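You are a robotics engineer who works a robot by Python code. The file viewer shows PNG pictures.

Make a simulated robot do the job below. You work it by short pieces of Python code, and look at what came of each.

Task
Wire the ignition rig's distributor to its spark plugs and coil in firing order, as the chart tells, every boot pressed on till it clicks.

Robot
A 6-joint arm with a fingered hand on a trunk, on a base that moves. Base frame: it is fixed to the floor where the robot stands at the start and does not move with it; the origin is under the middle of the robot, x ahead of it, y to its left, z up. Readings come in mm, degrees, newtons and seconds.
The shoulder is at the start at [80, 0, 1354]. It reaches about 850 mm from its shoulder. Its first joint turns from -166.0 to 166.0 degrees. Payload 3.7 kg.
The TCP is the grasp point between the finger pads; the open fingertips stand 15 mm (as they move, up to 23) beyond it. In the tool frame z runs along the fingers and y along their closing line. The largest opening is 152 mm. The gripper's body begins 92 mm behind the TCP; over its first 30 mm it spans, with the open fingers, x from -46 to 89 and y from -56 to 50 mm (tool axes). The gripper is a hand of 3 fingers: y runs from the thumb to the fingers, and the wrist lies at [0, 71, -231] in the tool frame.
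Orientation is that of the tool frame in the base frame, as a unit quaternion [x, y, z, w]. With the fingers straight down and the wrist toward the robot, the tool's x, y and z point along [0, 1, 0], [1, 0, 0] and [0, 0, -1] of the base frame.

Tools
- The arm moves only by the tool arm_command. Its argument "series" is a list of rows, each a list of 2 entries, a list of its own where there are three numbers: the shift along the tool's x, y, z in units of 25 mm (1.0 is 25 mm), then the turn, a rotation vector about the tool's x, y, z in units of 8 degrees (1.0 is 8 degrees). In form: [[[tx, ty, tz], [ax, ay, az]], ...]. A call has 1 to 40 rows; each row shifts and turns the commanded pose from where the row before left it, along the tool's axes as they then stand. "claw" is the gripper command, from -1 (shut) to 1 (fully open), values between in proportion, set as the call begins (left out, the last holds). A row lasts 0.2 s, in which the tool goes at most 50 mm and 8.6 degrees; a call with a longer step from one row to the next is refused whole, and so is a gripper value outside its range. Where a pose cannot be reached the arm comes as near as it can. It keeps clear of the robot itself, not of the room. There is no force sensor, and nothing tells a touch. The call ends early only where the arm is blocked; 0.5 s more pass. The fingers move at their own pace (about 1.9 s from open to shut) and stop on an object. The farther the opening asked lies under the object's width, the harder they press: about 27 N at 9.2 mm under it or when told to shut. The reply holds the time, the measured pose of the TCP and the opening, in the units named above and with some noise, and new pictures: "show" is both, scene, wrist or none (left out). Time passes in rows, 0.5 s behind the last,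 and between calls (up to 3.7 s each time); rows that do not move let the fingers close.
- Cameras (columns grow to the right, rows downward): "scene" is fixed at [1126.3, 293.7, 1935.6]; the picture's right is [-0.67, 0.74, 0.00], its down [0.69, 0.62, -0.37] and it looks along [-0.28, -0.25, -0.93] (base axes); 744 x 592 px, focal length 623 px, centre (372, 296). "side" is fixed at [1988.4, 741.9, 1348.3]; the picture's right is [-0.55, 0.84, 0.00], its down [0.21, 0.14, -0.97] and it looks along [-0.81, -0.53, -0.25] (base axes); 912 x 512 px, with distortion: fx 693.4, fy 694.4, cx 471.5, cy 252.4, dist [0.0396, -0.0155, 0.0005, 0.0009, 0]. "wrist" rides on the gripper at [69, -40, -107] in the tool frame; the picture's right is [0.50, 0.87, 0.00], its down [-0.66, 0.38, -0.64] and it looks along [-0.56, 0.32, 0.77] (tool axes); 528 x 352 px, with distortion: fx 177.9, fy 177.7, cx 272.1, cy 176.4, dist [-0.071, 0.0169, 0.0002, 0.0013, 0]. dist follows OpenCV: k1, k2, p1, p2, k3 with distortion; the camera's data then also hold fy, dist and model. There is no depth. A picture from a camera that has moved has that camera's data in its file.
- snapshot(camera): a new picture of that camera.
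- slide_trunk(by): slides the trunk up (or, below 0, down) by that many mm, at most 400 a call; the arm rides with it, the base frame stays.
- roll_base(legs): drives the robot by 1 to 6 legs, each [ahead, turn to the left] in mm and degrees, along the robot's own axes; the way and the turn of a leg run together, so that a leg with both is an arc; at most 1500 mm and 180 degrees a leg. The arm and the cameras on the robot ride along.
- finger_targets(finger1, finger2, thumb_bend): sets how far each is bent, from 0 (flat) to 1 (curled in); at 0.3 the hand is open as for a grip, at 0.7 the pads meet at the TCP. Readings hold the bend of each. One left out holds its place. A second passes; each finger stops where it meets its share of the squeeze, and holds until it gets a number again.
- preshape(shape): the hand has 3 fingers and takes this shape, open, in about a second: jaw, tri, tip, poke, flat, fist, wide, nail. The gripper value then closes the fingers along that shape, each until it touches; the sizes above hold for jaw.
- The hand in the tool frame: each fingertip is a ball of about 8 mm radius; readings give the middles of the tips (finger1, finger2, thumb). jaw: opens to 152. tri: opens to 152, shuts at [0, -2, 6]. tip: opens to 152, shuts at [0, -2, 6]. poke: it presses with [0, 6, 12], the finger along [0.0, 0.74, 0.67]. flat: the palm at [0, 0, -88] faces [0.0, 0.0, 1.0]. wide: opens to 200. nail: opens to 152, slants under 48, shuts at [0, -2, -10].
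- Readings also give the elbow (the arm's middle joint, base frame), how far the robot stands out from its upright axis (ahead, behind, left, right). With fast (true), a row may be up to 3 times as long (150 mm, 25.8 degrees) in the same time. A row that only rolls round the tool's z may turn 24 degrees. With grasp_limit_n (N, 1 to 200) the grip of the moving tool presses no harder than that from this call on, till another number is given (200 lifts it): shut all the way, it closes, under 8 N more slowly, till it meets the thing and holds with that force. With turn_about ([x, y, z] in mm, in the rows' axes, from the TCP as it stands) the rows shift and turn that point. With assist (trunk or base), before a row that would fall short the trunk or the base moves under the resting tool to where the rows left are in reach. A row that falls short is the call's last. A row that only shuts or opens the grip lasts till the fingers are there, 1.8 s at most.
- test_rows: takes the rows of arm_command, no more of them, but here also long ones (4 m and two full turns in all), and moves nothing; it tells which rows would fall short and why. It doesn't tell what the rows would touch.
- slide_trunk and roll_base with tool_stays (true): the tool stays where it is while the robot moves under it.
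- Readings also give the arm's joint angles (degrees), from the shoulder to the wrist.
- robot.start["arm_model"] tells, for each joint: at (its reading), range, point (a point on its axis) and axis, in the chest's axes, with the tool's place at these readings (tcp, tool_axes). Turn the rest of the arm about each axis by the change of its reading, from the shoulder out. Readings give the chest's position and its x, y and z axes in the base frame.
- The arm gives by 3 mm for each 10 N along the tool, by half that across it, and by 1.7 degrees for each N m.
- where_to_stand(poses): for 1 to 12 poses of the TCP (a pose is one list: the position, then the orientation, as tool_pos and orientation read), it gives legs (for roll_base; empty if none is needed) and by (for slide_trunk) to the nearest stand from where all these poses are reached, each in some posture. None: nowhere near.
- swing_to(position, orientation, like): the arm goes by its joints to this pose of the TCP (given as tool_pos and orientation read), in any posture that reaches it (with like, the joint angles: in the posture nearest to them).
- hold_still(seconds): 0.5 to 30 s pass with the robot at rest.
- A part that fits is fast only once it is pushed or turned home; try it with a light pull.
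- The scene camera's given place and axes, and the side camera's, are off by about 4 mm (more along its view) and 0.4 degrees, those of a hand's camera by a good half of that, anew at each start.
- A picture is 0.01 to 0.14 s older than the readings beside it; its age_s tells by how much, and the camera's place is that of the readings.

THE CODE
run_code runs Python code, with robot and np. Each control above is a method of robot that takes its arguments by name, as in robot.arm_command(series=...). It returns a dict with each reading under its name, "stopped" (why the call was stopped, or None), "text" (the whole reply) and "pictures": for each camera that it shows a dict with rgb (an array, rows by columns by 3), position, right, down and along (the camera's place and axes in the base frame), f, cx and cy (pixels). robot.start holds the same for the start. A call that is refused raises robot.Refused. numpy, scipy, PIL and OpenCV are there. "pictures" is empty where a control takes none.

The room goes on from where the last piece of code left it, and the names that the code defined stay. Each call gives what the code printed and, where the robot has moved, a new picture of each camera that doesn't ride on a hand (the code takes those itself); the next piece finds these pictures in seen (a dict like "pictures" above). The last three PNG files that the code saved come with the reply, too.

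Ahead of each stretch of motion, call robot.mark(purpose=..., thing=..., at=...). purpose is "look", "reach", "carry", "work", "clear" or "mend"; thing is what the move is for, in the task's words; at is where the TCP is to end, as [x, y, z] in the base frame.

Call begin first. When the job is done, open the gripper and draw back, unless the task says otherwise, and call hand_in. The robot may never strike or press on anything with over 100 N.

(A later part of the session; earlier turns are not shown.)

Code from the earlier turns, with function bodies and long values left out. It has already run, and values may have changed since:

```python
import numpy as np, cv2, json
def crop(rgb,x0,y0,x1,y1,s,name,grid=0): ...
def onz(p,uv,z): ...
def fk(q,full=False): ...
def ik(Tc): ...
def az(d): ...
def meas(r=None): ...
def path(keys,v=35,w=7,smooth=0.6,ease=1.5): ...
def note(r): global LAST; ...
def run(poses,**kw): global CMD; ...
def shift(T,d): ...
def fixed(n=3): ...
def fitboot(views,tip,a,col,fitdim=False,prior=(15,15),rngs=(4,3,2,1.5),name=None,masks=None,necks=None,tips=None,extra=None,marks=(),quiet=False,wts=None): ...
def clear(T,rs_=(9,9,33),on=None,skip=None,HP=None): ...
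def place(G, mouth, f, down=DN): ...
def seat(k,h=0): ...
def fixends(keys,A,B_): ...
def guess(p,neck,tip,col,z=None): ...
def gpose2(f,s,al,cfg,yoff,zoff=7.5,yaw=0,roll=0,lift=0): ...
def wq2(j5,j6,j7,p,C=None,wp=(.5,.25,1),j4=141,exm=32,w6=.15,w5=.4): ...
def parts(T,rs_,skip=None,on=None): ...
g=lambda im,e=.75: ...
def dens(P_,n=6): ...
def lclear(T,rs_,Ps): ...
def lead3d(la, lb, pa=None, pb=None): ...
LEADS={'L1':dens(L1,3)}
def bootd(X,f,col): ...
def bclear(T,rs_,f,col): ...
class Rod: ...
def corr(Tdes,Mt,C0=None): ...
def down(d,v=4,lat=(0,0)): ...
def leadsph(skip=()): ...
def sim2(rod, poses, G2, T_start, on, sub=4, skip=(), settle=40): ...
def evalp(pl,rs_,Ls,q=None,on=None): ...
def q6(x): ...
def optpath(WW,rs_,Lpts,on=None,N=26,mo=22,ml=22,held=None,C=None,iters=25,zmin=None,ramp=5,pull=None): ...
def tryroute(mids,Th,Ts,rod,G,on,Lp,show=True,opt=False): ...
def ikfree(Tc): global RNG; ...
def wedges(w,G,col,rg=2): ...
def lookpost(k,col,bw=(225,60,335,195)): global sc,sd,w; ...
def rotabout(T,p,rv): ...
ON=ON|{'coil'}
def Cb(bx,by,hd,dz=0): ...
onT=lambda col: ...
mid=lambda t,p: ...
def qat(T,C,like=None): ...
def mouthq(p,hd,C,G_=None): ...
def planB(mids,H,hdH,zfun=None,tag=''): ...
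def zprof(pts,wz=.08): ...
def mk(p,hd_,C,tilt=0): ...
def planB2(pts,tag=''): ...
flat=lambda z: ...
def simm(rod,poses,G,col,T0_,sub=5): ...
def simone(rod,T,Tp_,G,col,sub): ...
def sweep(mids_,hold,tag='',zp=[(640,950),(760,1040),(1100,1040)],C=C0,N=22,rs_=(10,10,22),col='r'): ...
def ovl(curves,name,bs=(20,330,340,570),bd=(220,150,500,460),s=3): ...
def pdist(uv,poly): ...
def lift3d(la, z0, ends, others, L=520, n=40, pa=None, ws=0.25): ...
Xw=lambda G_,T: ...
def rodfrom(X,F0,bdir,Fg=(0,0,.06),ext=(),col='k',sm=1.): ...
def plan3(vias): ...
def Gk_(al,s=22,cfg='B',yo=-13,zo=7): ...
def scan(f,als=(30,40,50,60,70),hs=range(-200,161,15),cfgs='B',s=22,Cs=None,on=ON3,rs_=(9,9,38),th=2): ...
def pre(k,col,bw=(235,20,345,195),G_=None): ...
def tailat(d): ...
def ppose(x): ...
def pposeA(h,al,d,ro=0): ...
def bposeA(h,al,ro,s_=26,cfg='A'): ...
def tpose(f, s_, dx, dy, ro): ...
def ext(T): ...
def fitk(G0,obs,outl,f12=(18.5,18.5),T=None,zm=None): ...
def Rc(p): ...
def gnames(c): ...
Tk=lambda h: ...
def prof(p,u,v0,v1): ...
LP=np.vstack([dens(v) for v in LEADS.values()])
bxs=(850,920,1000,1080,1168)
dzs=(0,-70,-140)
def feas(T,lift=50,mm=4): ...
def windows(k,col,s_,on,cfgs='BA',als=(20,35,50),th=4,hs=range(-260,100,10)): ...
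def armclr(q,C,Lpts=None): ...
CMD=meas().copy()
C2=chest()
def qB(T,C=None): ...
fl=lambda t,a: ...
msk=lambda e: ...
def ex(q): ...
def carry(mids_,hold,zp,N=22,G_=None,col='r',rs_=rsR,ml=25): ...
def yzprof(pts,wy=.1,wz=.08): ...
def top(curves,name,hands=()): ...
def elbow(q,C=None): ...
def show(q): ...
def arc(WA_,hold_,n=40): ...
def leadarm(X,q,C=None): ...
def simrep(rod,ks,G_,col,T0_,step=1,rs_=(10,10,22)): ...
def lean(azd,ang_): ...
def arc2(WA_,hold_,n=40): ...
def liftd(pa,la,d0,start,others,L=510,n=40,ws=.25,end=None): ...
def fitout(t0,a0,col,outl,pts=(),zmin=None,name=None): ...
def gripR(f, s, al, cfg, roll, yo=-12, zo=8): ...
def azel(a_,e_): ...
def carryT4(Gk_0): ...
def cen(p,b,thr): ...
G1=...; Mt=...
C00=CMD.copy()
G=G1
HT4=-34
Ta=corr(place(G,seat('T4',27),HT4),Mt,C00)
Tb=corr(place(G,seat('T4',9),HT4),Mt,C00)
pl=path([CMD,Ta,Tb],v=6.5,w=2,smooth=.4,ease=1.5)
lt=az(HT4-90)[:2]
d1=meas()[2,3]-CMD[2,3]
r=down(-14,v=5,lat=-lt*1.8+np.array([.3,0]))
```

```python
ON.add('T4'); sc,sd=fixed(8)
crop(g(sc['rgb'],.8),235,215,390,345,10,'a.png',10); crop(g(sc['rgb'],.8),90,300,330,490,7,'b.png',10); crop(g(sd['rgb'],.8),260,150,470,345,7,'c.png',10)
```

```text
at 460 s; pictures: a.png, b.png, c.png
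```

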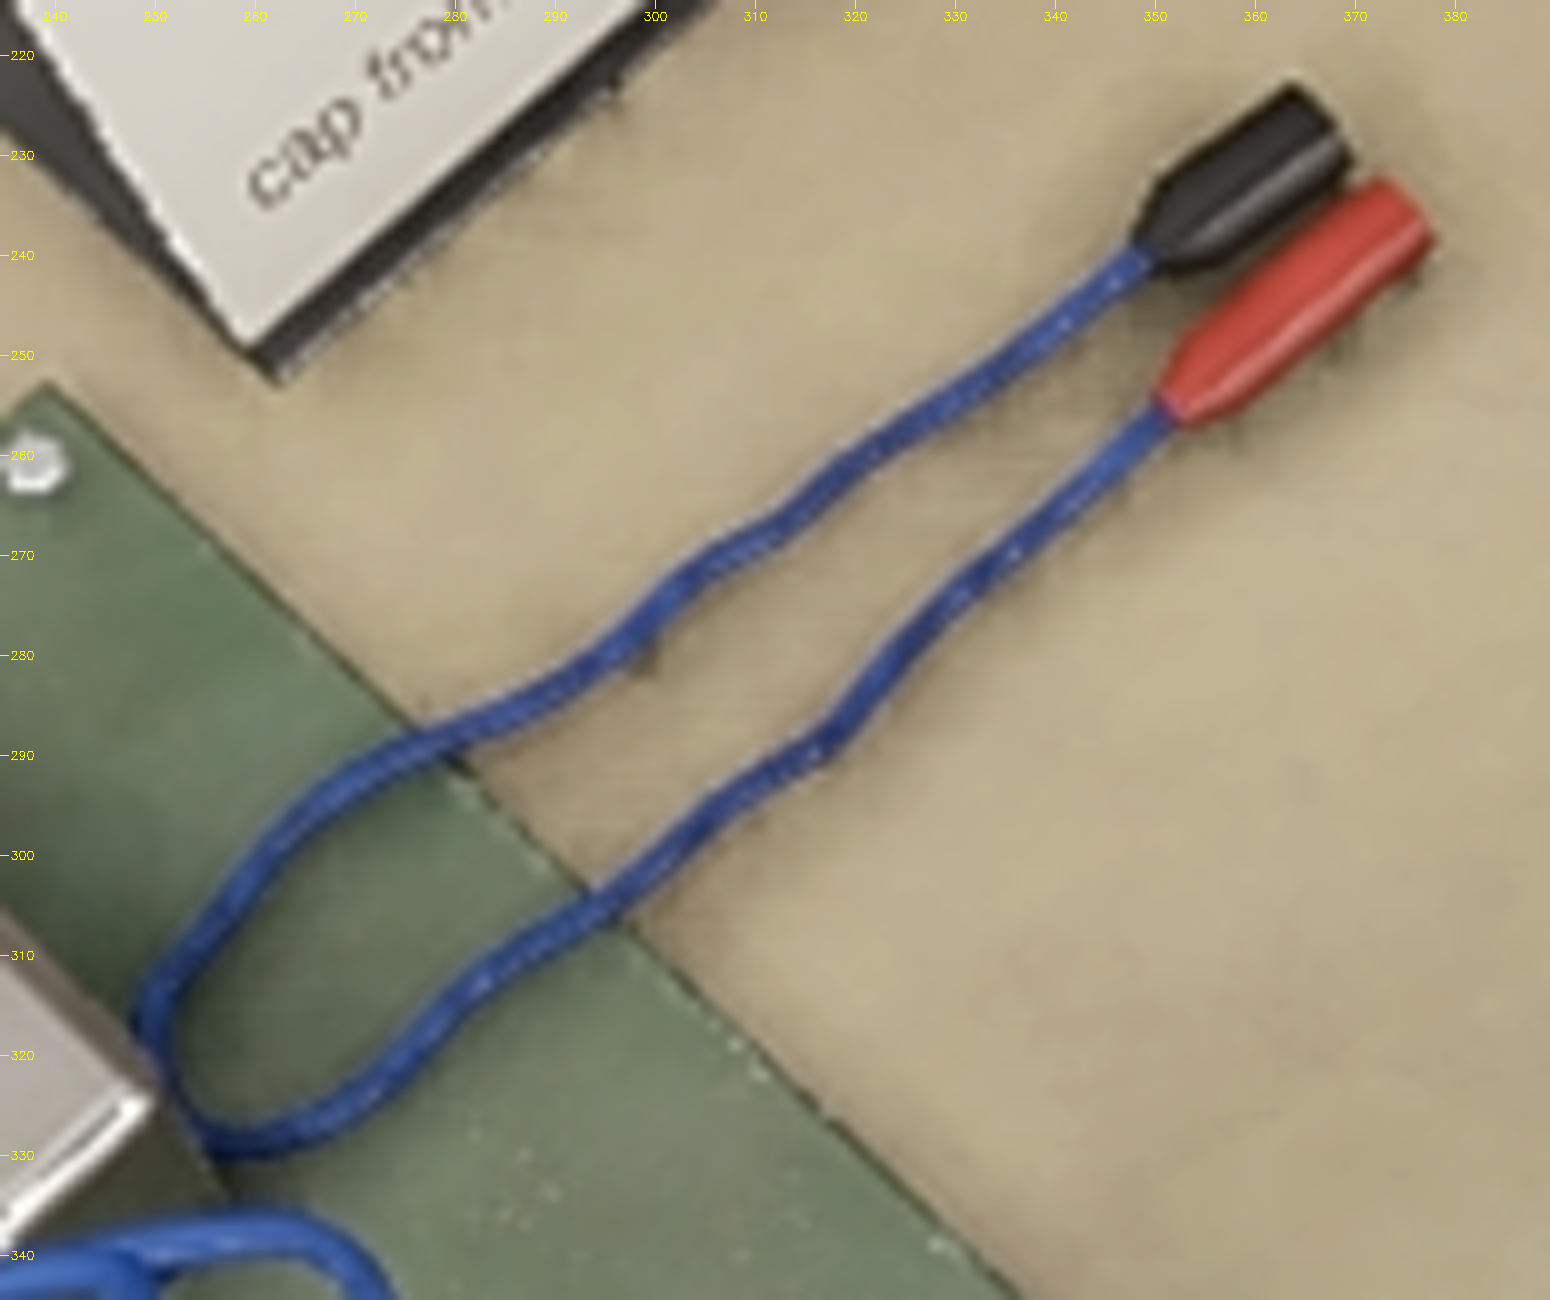

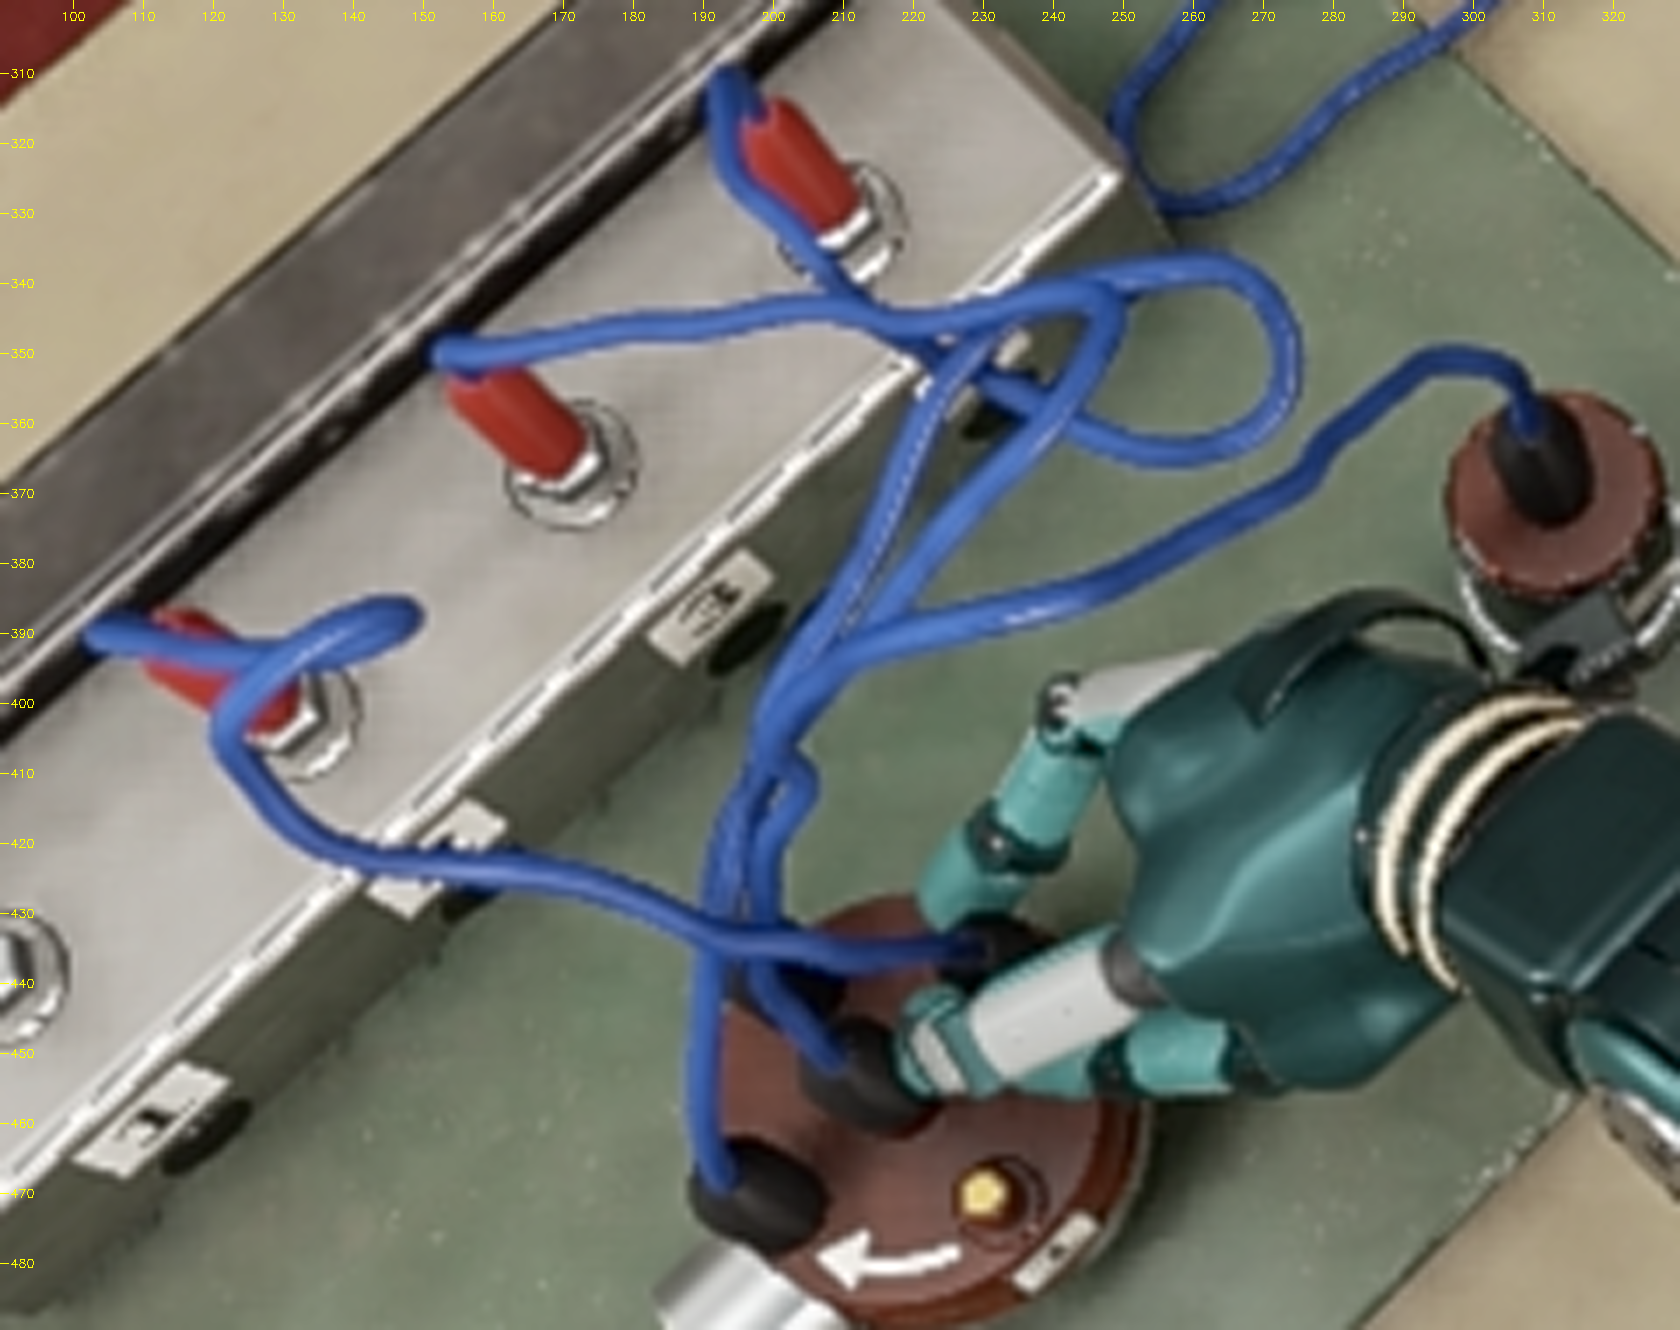

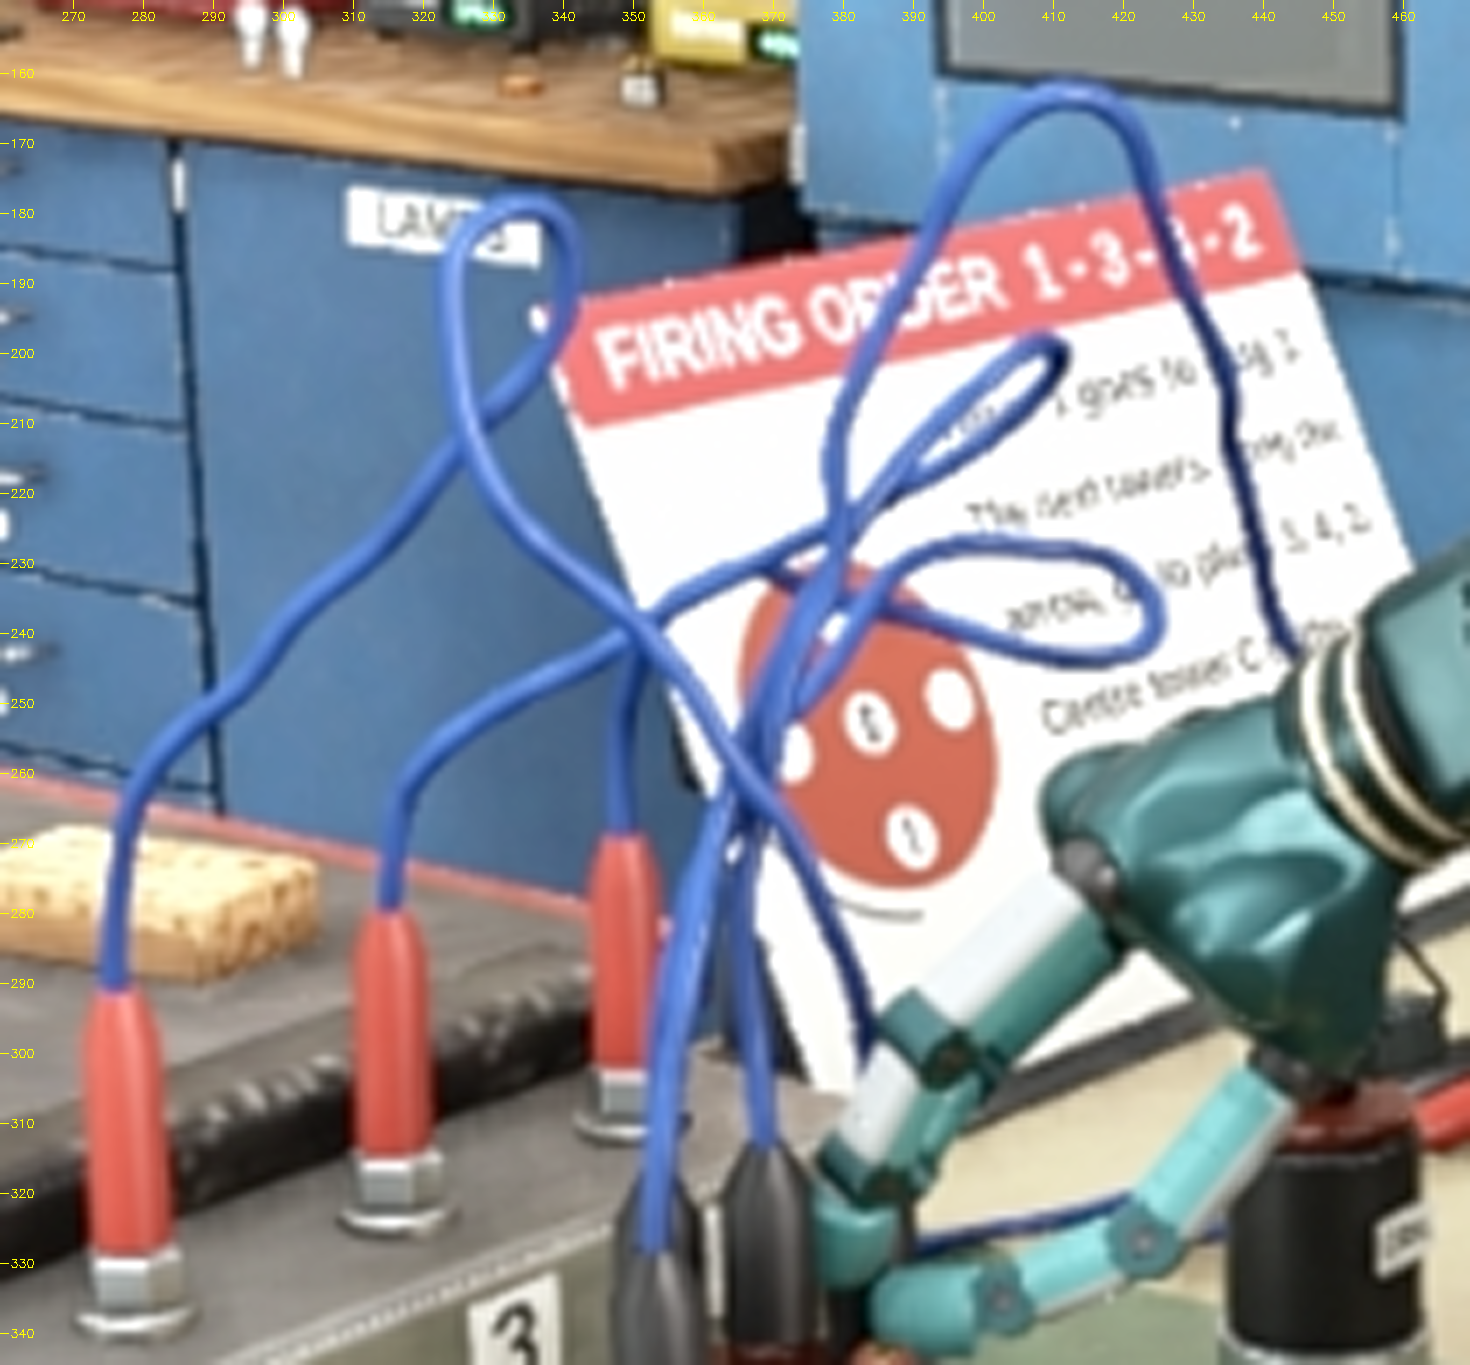

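```python
LC=lead3d([(112,390),(104,390),(110,391),(122,394),(134,393),(145,390),(148,387),(142,387),(133,392),(124,398),(121,404),(125,412),(133,419),(143,423),(160,424),(175,427),(190,433),(205,435),(220,436),(228,435)],[(276,291),(277,272),(282,258),(292,249),(302,237),(314,227),(326,213),(336,201),(341,191),(339,182),(333,179),(326,184),(323.5,195),(326,211),(333,224),(345,233),(355,243),(364,256),(372,268),(379,283),(383,298),(383.4,316)])
L2n=lead3d([(208,452),(202,445),(198,438),(198.5,425),(203,413),(201,407),(200,402),(207,395),(220,390),(240,386),(255,379),(275,369),(281,361),(291,353),(299,351),(305,354),(308,361)],[(369,313),(366,290),(366,272),(370,255),(376,240),(379,226),(379,212),(384,198),(391,184),(397,172),(405,164),(413,162.5),(420,167),(425,178),(430,192),(435,205),(436,218),(440,235),(445,247),(448,262),(448,280)])
print(LEADS.keys(),LP.shape)
LEADS['LC']=LC; LEADS['L2']=L2n; LP=np.vstack([dens(v,3) for v in LEADS.values()]); print(LP.shape)
ovl(list(LEADS.values()),'a.png',bs=(90,300,330,490),bd=(260,150,470,345),s=4)
g1=guess(sc,(348.7,240),(366.8,226.6),'k'); k3=fitboot([sc],*g1,'k',name='b.png',extra=lambda t,a:[(t[2]-829.2)/.5,a[2]/.02])
g2=guess(sc,(351.3,255.3),(375.5,235.3),'r'); r3=fitboot([sc],*g2,'r',name='c.png',extra=lambda t,a:[(t[2]-827.2)/.5,a[2]/.02])
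for s_ in (0,10,23,34,46): print(s_,bootd((k3[0]-k3[1]*s_)[None],r3,'r')-11.2)
```

```text
length 495 [[1236, -143, 1001], [1227, -105, 1073], [1208, -68, 1113], [1186, -38, 1161], [1200, -36, 1185], [1218, -34, 1179], [1225, -28, 1142], [1218, -17, 1118], [1205, -4, 1100], [1196, 11, 1078], [1185, 23, 1050], [1172, 31, 1005]]
length 518 [[1200, 28, 981], [1193, 19, 1030], [1176, 15, 1066], [1158, 20, 1120], [1141, 29, 1169], [1124, 50, 1207], [1109, 60, 1206], [1091, 62, 1185], [1071, 59, 1155], [1048, 52, 1121], [1022, 40, 1078], [1002, 42, 1028]]
dict_keys(['L1', 'L2', 'LB']) (2088, 3)
(1245, 3)
tip [ 702.7 -108.2  829.1] az 173.2 el 0.1 a [-99.3  11.9   0.1] [(64, 0.39)]
tip [703.7 -84.7 827. ] az 176.6 el -0.7 a [-99.8   5.9  -1.2] [(79, 0.88)]
0 [3.2]
10 [3.8]
23 [4.6]
34 [5.2]
46 [5.9]
at 460 s; pictures: a.png, b.png, c.png
```

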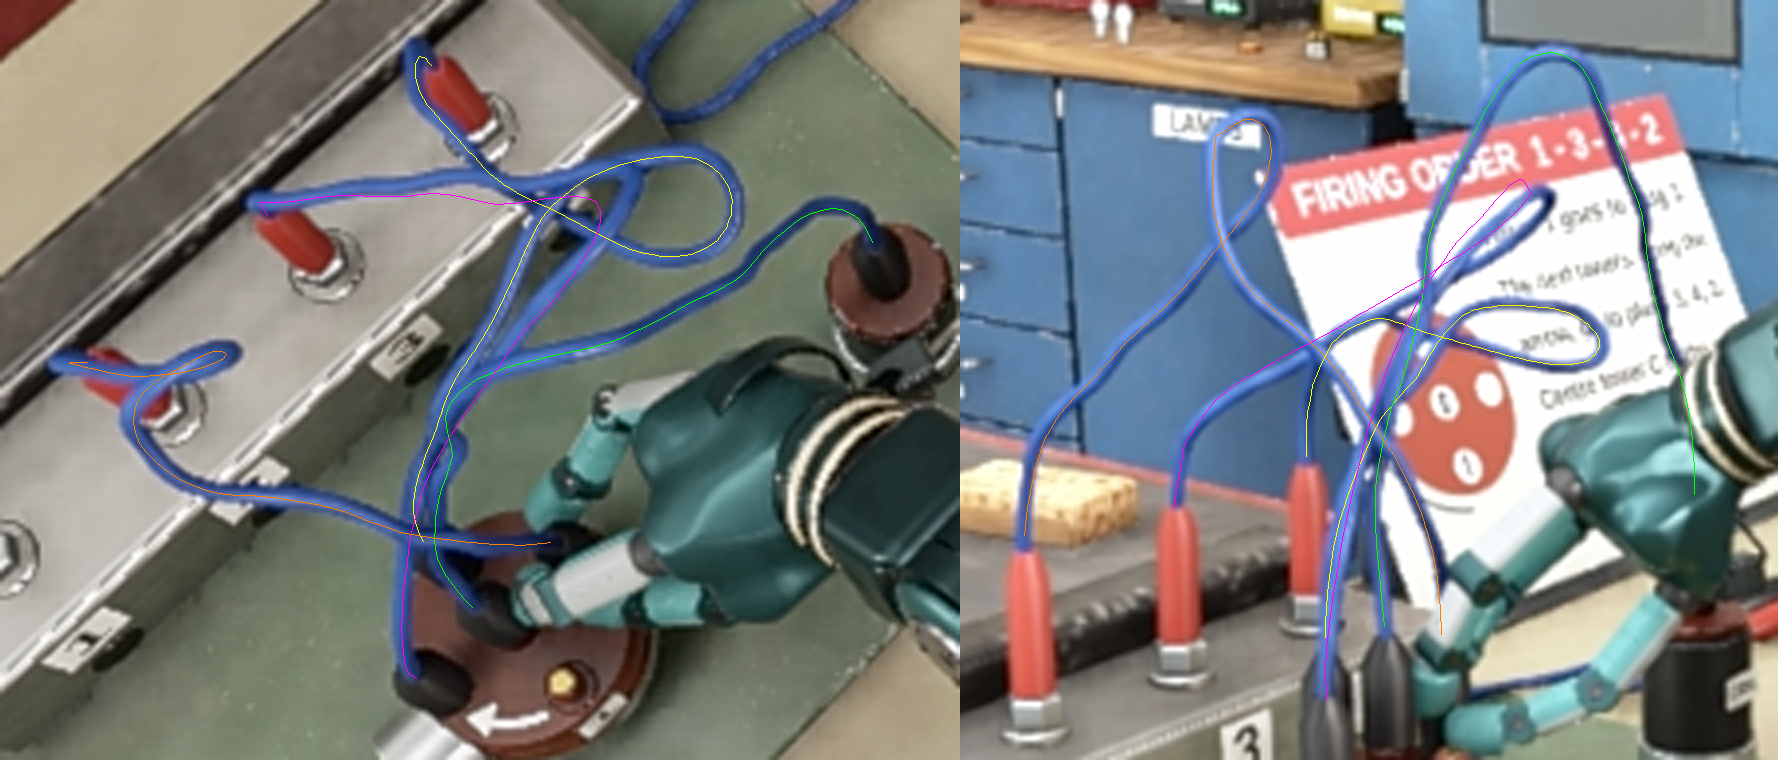

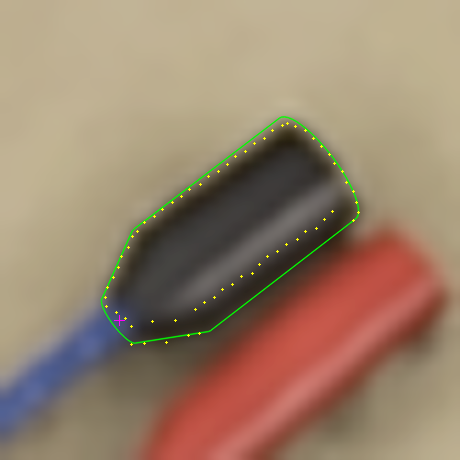

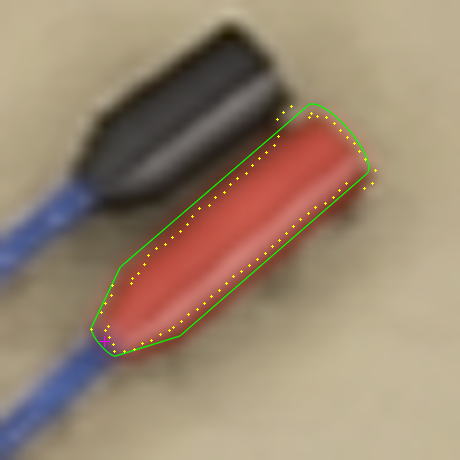

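```python
for cfg in 'BA':
  for al in (26,36):
    for h in range(-130,-35,15):
        Gx=Gk_(al,23,cfg,yo=-11,zo=8); T=place(Gx,seat('T1',-4),h); P_=parts(T,(10,9,25),skip='T1'); P2=parts(T,(10,10,42),skip='T1'); m=min(v[0] for v in P_.values())
        if m>0:
            qs_=[q for q in ik(np.linalg.inv(C2)@T) if q[5]<0]; print(cfg,al,h,{k:v for k,v in P_.items() if v[0]<15},'open',P2['th'],'L',lclear(T,(10,10,26),LP),lclear(shift(T,[0,0,40]),(10,10,26),LP),[q.round().astype(int).tolist() for q in qs_][:1])
for nm,f,s_ in (('k',k3,23),('r',r3,38)):
  for cfg in 'BA':
    for bx,dz in ((1003,-140),(1003,-220),(850,0),(850,-70),(750,0),(680,0)):
        o=[]
        for yw in (0,-12):
            T=gpose2(f,s_,26,cfg,-14,zoff=8.3,yaw=yw); q=qB(T,Cb(bx,443,0,dz)); o.append(None if q is None else q.round().astype(int).tolist())
        print(nm,cfg,bx,dz,o,clear(T,(10,10,35)))
```

```text
B 26 -115 {'f1': (1.3, 'cap'), 'f2': (11.2, 'C'), 'th': (13.9, 'cap')} open (15.3, 'cap') L 18.5 16.7 []
B 26 -100 {'f1': (2.9, 'cap'), 'th': (13.9, 'cap')} open (14.1, 'cap') L 24.5 20.9 [[38, 1, 0, 102, -73, -108, -25]]
B 26 -85 {'f1': (4.1, 'cap'), 'th': (13.9, 'cap')} open (13.9, 'cap') L 30.2 24.9 [[42, -9, 0, 112, -70, -91, -31]]
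B 26 -70 {'f1': (5.1, 'cap'), 'th': (13.9, 'cap')} open (6.6, 'T4') L 35.3 23.2 [[51, -17, 0, 119, -63, -69, -39]]
B 26 -55 {'f1': (5.7, 'cap'), 'th': (11.4, 'C')} open (0.8, 'T4') L 30.0 18.5 [[68, -21, 0, 122, -44, -42, -61]]
B 26 -40 {'f1': (6.1, 'cap'), 'th': (6.6, 'T4')} open (-4.7, 'T4') L 21.9 11.4 [[88, -20, 0, 121, 8, -31, -116]]
B 36 -130 {'f1': (3.9, 'cap'), 'f2': (5.8, 'C'), 'th': (14.2, 'cap')} open (17.3, 'cap') L 10.7 10.5 []
B 36 -115 {'f1': (5.0, 'cap'), 'f2': (9.8, 'C'), 'th': (14.2, 'cap')} open (15.6, 'cap') L 15.0 15.3 []
B 36 -100 {'f1': (5.8, 'cap'), 'f2': (13.9, 'C'), 'th': (14.2, 'cap')} open (14.4, 'cap') L 20.1 19.5 [[42, 3, 0, 107, -68, -111, -37]]
B 36 -85 {'f1': (6.5, 'cap'), 'th': (14.2, 'cap')} open (14.0, 'T4') L 26.2 23.7 [[45, -5, 0, 116, -64, -96, -45]]
B 36 -70 {'f1': (7.0, 'cap'), 'th': (14.2, 'cap')} open (6.4, 'T4') L 32.0 22.7 [[53, -13, 0, 123, -55, -77, -56]]
B 36 -55 {'f1': (7.4, 'cap'), 'th': (11.2, 'C')} open (0.7, 'T4') L 26.3 17.3 [[67, -17, 0, 126, -37, -57, -76]]
B 36 -40 {'f1': (7.6, 'cap'), 'th': (5.0, 'T4')} open (-5.3, 'T4') L 17.1 9.7 [[83, -16, 0, 126, -4, -47, -111]]
A 26 -130 {'f2': (6.2, 'cap'), 'th': (10.9, 'C')} open (0.2, 'T2') L 25.2 17.8 [[40, -7, 0, 110, -55, -56, 166]]
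A 26 -115 {'f2': (5.6, 'cap'), 'th': (13.9, 'cap')} open (5.5, 'T2') L 32.0 21.6 [[49, -16, 0, 118, -37, -39, 146]]
A 26 -100 {'f2': (4.6, 'cap'), 'th': (13.9, 'cap')} open (12.9, 'T2') L 31.9 24.9 [[64, -21, 0, 122, 13, -31, 94]]
A 26 -85 {'f2': (3.4, 'cap'), 'th': (13.9, 'cap')} open (14.0, 'cap') L 25.6 20.3 [[84, -21, 0, 121, 53, -51, 50]]
A 26 -70 {'f1': (11.4, 'C'), 'f2': (1.8, 'cap'), 'th': (13.9, 'cap')} open (15.1, 'cap') L 19.5 14.7 [[98, -15, 0, 117, 66, -77, 36]]
A 36 -130 {'f2': (8.0, 'cap'), 'th': (10.7, 'C')} open (-0.0, 'T2') L 22.2 17.6 [[45, -6, 0, 117, -40, -61, 157]]
A 36 -115 {'f2': (7.5, 'cap'), 'th': (14.2, 'cap')} open (5.4, 'T2') L 29.9 21.4 [[54, -13, 0, 123, -18, -50, 134]]
A 36 -100 {'f2': (7.1, 'cap'), 'th': (14.2, 'cap')} open (12.8, 'T2') L 27.0 22.3 [[68, -17, 0, 127, 16, -48, 98]]
A 36 -85 {'f1': (14.2, 'C'), 'f2': (6.3, 'cap'), 'th': (14.2, 'cap')} open (14.3, 'cap') L 20.9 16.2 [[84, -16, 0, 126, 44, -64, 67]]
A 36 -70 {'f1': (10.0, 'C'), 'f2': (5.5, 'cap'), 'th': (14.2, 'cap')} open (15.4, 'cap') L 15.6 10.4 [[96, -10, 0, 121, 58, -84, 52]]
A 36 -55 {'f1': (5.8, 'C'), 'f2': (4.3, 'cap'), 'th': (14.2, 'cap')} open (17.0, 'cap') L 9.5 5.6 [[102, -3, 0, 113, 66, -102, 43]]
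A 36 -40 {'f1': (1.3, 'C'), 'f2': (2.9, 'cap'), 'th': (14.2, 'cap')} open (18.6, 'cap') L 2.1 0.9 []
k B 1003 -140 [[117, 48, 0, 56, -7, -58, 151], [114, 53, 0, 46, -19, -57, 169]] (1.3, 'table', 'f2')
k B 1003 -220 [[117, 52, 0, 65, -6, -72, 150], [114, 56, 0, 57, -17, -70, 164]] (1.3, 'table', 'f2')
k B 850 0 [None, [99, 45, 0, 32, -39, -44, -159]] (1.3, 'table', 'f2')
k B 850 -70 [[101, 36, 0, 66, -20, -59, 170], None] (1.3, 'table', 'f2')
k B 750 0 [[89, 35, 0, 52, -33, -51, -169], [87, 43, 0, 37, -43, -54, -150]] (1.3, 'table', 'f2')
k B 680 0 [[81, 36, 0, 49, -38, -55, -160], [80, 46, 0, 29, -47, -56, -140]] (1.3, 'table', 'f2')
k A 1003 -140 [None, None] (1.3, 'table', 'f1')
k A 1003 -220 [None, None] (1.3, 'table', 'f1')
k A 850 0 [None, None] (1.3, 'table', 'f1')
k A 850 -70 [None, None] (1.3, 'table', 'f1')
k A 750 0 [None, None] (1.3, 'table', 'f1')
k A 680 0 [None, None] (1.3, 'table', 'f1')
r B 1003 -140 [[117, 41, 0, 70, -2, -65, 147], [115, 45, 0, 64, -14, -64, 162]] (-0.1, 'table', 'f2')
r B 1003 -220 [[117, 47, 0, 78, -2, -78, 146], [115, 49, 0, 72, -13, -77, 159]] (-0.1, 'table', 'f2')
r B 850 0 [[100, 29, 0, 63, -19, -49, 171], [98, 34, 0, 53, -31, -51, -170]] (-0.1, 'table', 'f2')
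r B 850 -70 [[100, 29, 0, 77, -16, -63, 165], None] (-0.1, 'table', 'f2')
r B 750 0 [None, [86, 33, 0, 55, -38, -59, -159]] (-0.1, 'table', 'f2')
r B 680 0 [[79, 29, 0, 62, -34, -58, -165], [78, 36, 0, 50, -42, -62, -150]] (-0.1, 'table', 'f2')
r A 1003 -140 [None, None] (-0.1, 'table', 'f1')
r A 1003 -220 [None, None] (-0.1, 'table', 'f1')
r A 850 0 [None, None] (-0.1, 'table', 'f1')
r A 850 -70 [None, None] (-0.1, 'table', 'f1')
r A 750 0 [None, None] (-0.1, 'table', 'f1')
r A 680 0 [None, None] (-0.1, 'table', 'f1')
at 460 s; pictures: none, as the robot has not moved
```

```python
print(bxs,dzs)
sk=[(348.7,240),(340,247),(330,254.5),(320,261),(312,267.5),(303,273),(296,280),(286,286),(276,290),(267,294.5),(260,301),(254,309),(250,315),(250,322),(254,328),(261,329),(270,325),(277,318),(284,312),(295,305),(306,296),(317,289),(325,279.5),(335,271),(344,262),(351.3,255.3)]
zs=[829,826,824,823,822,822,823,826,830,830,830,830,830,830,830,830,830,830,830,830,826,823,822,823,825,827]
X3=np.array([onz(sc,u,z) for u,z in zip(sk,zs)]); print(X3.round().astype(int).tolist(),np.linalg.norm(np.diff(X3,axis=0),axis=1).sum())
C3=Cb(703,443.5,0.3,0)
Tk=gpose2(k3,23,26,'B',-14.3,zoff=8.3,yaw=-6); Tland=shift(Tk,-k3[1]*62+[0,-4.5,2]); Tpre=shift(Tland,[4,0,42])
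for T in (Tk,Tland,Tpre): print(T[:3,3],qB(T,C3).round(),clear(T,(10,10,35)),bclear(T,(10,10,35),r3,'r'),bclear(T,(10,10,35),k3,'k'),lclear(T,(10,10,35),dens(X3)))
for dy in (10,14,18,22): print(dy,bclear(Tk,(10,10,35),(r3[0]+[0,dy,0],r3[1],r3[2]),'r'))
Toff=shift(CMD,az(138)*28+[0,0,6]); print(parts(CMD,(10,10,42),skip='T4'),parts(Toff,(10,10,35)))
for j,p in (((0,-70,-135),(1140,125,985)),((-10,-75,-140),(1120,130,985)),((-20,-80,-145),(1100,130,985))):
    q=wq2(*j,p,exm=-999); T=C2@fk(q); show(q); print('  ',ex(q),[(clear(shift(T,[-d,0,0]),(10,10,35))[0],lclear(shift(T,[-d,0,0]),(10,10,35),LP)) for d in range(0,301,50)])
```

```text
(850, 920, 1000, 1080, 1168) (0, -70, -140)
[[748, -114, 829], [769, -118, 826], [794, -122, 824], [817, -127, 823], [837, -129, 822], [858, -134, 822], [877, -133, 823], [900, -137, 826], [920, -144, 830], [938, -150, 830], [956, -150, 830], [975, -147, 830], [988, -144, 830], [998, -133, 830], [1001, -119, 830], [994, -108, 830], [977, -101, 830], [958, -102, 830], [941, -100, 830], [917, -95, 830], [889, -94, 826], [864, -90, 823], [839, -92, 822], [813, -90, 823], [787, -90, 825], [768, -88, 827]] 517.7823110114603
[732.3 -97.8 836.5] [  83.   40.    0.   43.  -41.  -55. -154.] (1.3, 'table', 'f2') [-8.2, -12.2, 28.4] [1.5, -0.8, 1.6] -1.8
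[ 793.8 -109.6  838.4] [  76.   51.    0.   20.  -49.  -51. -138.] (3.2, 'table', 'f2') [12.2, 26.1, 45.2] [28.9, 43.0, 35.5] 4.6
[ 797.8 -109.6  880.4] [  76.   44.    0.   43.  -41.  -64. -151.] (45.2, 'table', 'f2') [45.0, 47.5, 62.9] [53.2, 59.1, 55.4] 38.6
10 [-0.6, -4.0, 38.4]
14 [2.9, -0.2, 42.4]
18 [6.4, 3.7, 46.4]
22 [9.9, 7.6, 50.3]
{'f1': (14.4, 'cap'), 'f2': (4.1, 'C'), 'th': (23.2, 'cap'), 'palm': (60.3, 'coil'), 'wrist': (102.9, 'coil'), 'cam': (19.5, 'coilbody')} {'f1': (18.0, 'T4'), 'f2': (8.2, 'T4'), 'th': (18.0, 'T4'), 'palm': (47.6, 'coil'), 'wrist': (112.4, 'coil'), 'cam': (27.4, 'coil')}
[94, 0, 0, 141, 3, -101, -135] tcp [1138.  119.  986.] neck az -52 el 71 hand az -19 el -60 fing el 9 elbow [1081.  406. 1012.]
   200 [(61.8, 53.7), (36.4, 32.2), (26.5, 24.6), (36.3, 46.0), (69.5, 75.4), (104.0, 108.2), (143.1, 149.9)]
[89, 4, 0, 141, -9, -108, -140] tcp [1117.  124.  986.] neck az -44 el 61 hand az -18 el -70 fing el 6 elbow [1084.  384. 1015.]
   200 [(66.5, 47.4), (31.7, 26.8), (33.1, 35.2), (54.3, 63.7), (83.8, 85.5), (118.2, 120.1), (150.3, 162.2)]
[84, 5, 0, 141, -21, -108, -145] tcp [1097.  124.  986.] neck az -35 el 53 hand az -35 el -79 fing el 1 elbow [1089.  381. 1016.]
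   200 [(57.0, 44.0), (31.9, 24.9), (39.5, 45.1), (67.6, 68.8), (93.0, 91.4), (130.2, 128.5), (152.3, 171.7)]
at 460 s; pictures: none, as the robot has not moved
```

```python
for bx in (720,750,780):
  for yw in (-4,-9):
    C3=Cb(bx,443.5,0.3,0); Tk=gpose2(k3,23,26,'B',-14.3,zoff=8.3,yaw=yw); Tland=shift(Tk,-k3[1]*58+[0,-4.5,2]); Tpre=shift(Tland,[0,0,42])
    print(bx,yw,[None if qB(T,C3) is None else qB(T,C3).round().astype(int).tolist() for T in (shift(Tk,[0,0,-5]),Tland,Tpre,shift(Tpre,[0,40,60]))])
```

```text
720 -4 [[85, 38, 0, 45, -39, -53, -158], [79, 44, 0, 34, -44, -53, -148], [79, 41, 0, 50, -39, -63, -158], [78, 33, 0, 78, -35, -79, -170]]
720 -9 [[85, 42, 0, 37, -43, -53, -150], None, [78, 44, 0, 43, -42, -64, -151], [78, 35, 0, 74, -38, -81, -165]]
750 -4 [[89, 37, 0, 46, -37, -51, -162], [82, 42, 0, 38, -42, -53, -153], [82, 40, 0, 53, -37, -62, -162], None]
750 -9 [[88, 41, 0, 39, -41, -52, -153], [82, 48, 0, 27, -47, -52, -143], [82, 43, 0, 46, -40, -63, -155], [81, 34, 0, 76, -36, -80, -168]]
780 -4 [[92, 37, 0, 46, -35, -49, -165], [85, 41, 0, 41, -40, -51, -157], [85, 39, 0, 54, -35, -61, -165], None]
780 -9 [[91, 41, 0, 39, -40, -50, -157], [85, 46, 0, 31, -44, -51, -148], [85, 42, 0, 48, -38, -62, -158], [85, 34, 0, 77, -34, -78, -171]]
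at 460 s; pictures: none, as the robot has not moved
```

```python
qT=wq2(-2,-98,-136,(1135,128,982),exm=-999); show(qT); TTr=C2@fk(qT)
print([(clear(shift(TTr,[-d,0,0]),(10,10,35))[0],lclear(shift(TTr,[-d,0,0]),(10,10,35),LP)) for d in range(0,301,30)])
k1,Z=optpath([qB(Toff,C2),qT],(10,10,35),LP,N=8,ml=22,mo=22,ramp=5,iters=15)
ks=[CMD]+fixends(k1,Toff,TTr); pl=path(ks,v=22,w=6,smooth=.5,ease=2.5); ok,ms,qs=evalp(pl,(10,10,35),{'LP':LP}); print([clear(T,(10,10,35),skip='T4')[0] for T in pl])
if ok and min(clear(T,(10,10,35),skip='T4')[0] for T in pl)>3:
    robot.mark(purpose='clear',thing='black boot on the tower for plug 2',at=TTr[:3,3].round().tolist())
    r=robot.finger_targets(finger1=.68,finger2=.68,thumb_bend=.56); note(r); print(r['fingertips'],r['bend'])
    r=run(pl); print(r['fingertips'],r['bend'])
    lookpost('T4','k',bw=(150,0,400,200))
```

```text
[92, 2, 0, 141, -2, -106, -136] tcp [1132.  127.  983.] neck az -52 el 66 hand az -15 el -64 fing el 10 elbow [1082.  396. 1013.]
[(70.7, 54.8), (52.2, 48.4), (33.6, 30.3), (30.8, 28.7), (35.7, 41.4), (46.9, 56.7), (62.6, 74.5), (84.0, 88.1), (103.5, 107.7), (125.5, 130.8), (146.0, 156.0)]
rows 8 maxstep 9.8 minmarg 5.7 end [  92.4    2.     0.   141.3   -0.9 -105.9 -136.4]
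clear [-6, -1, 17, 30, 42, 56, 67, 70] (-6.5, 'T4', 'f2')
LP [4, 9, 24, 40, 48, 52, 54, 54]
ex 200
[8.2, 19.5, 31.8, 46.9, 57.2, 68.5, 74.6, 76.7]
t 461.4 pos [1165.8, 35.9, 946.0] dev [1.3 0.1 1.1] ang [-0.2 -0.1 -0.1] q [94.4, -4.6, 0.0, 122.8, 10.4, -61.5, -128.9] stopped None
[[11.3, 5.6, 7.3], [-11.7, 6.4, 7.4], [0.0, -42.7, 8.9]] [0.67, 0.68, 0.55]
t 463.4 pos [1132.6, 127.8, 984.6] dev [0.2 0.5 1.3] ang [ 0.1 -0.1 -0.2] q [92.0, 2.2, 0.0, 141.4, -1.3, -106.3, -136.0] stopped None
[[10.8, 5.9, 5.7], [-11.0, 6.3, 6.6], [0.1, -35.2, 7.2]] [0.68, 0.68, 0.56]
at 463 s; pictures: scene, side, b.png, a.png
```

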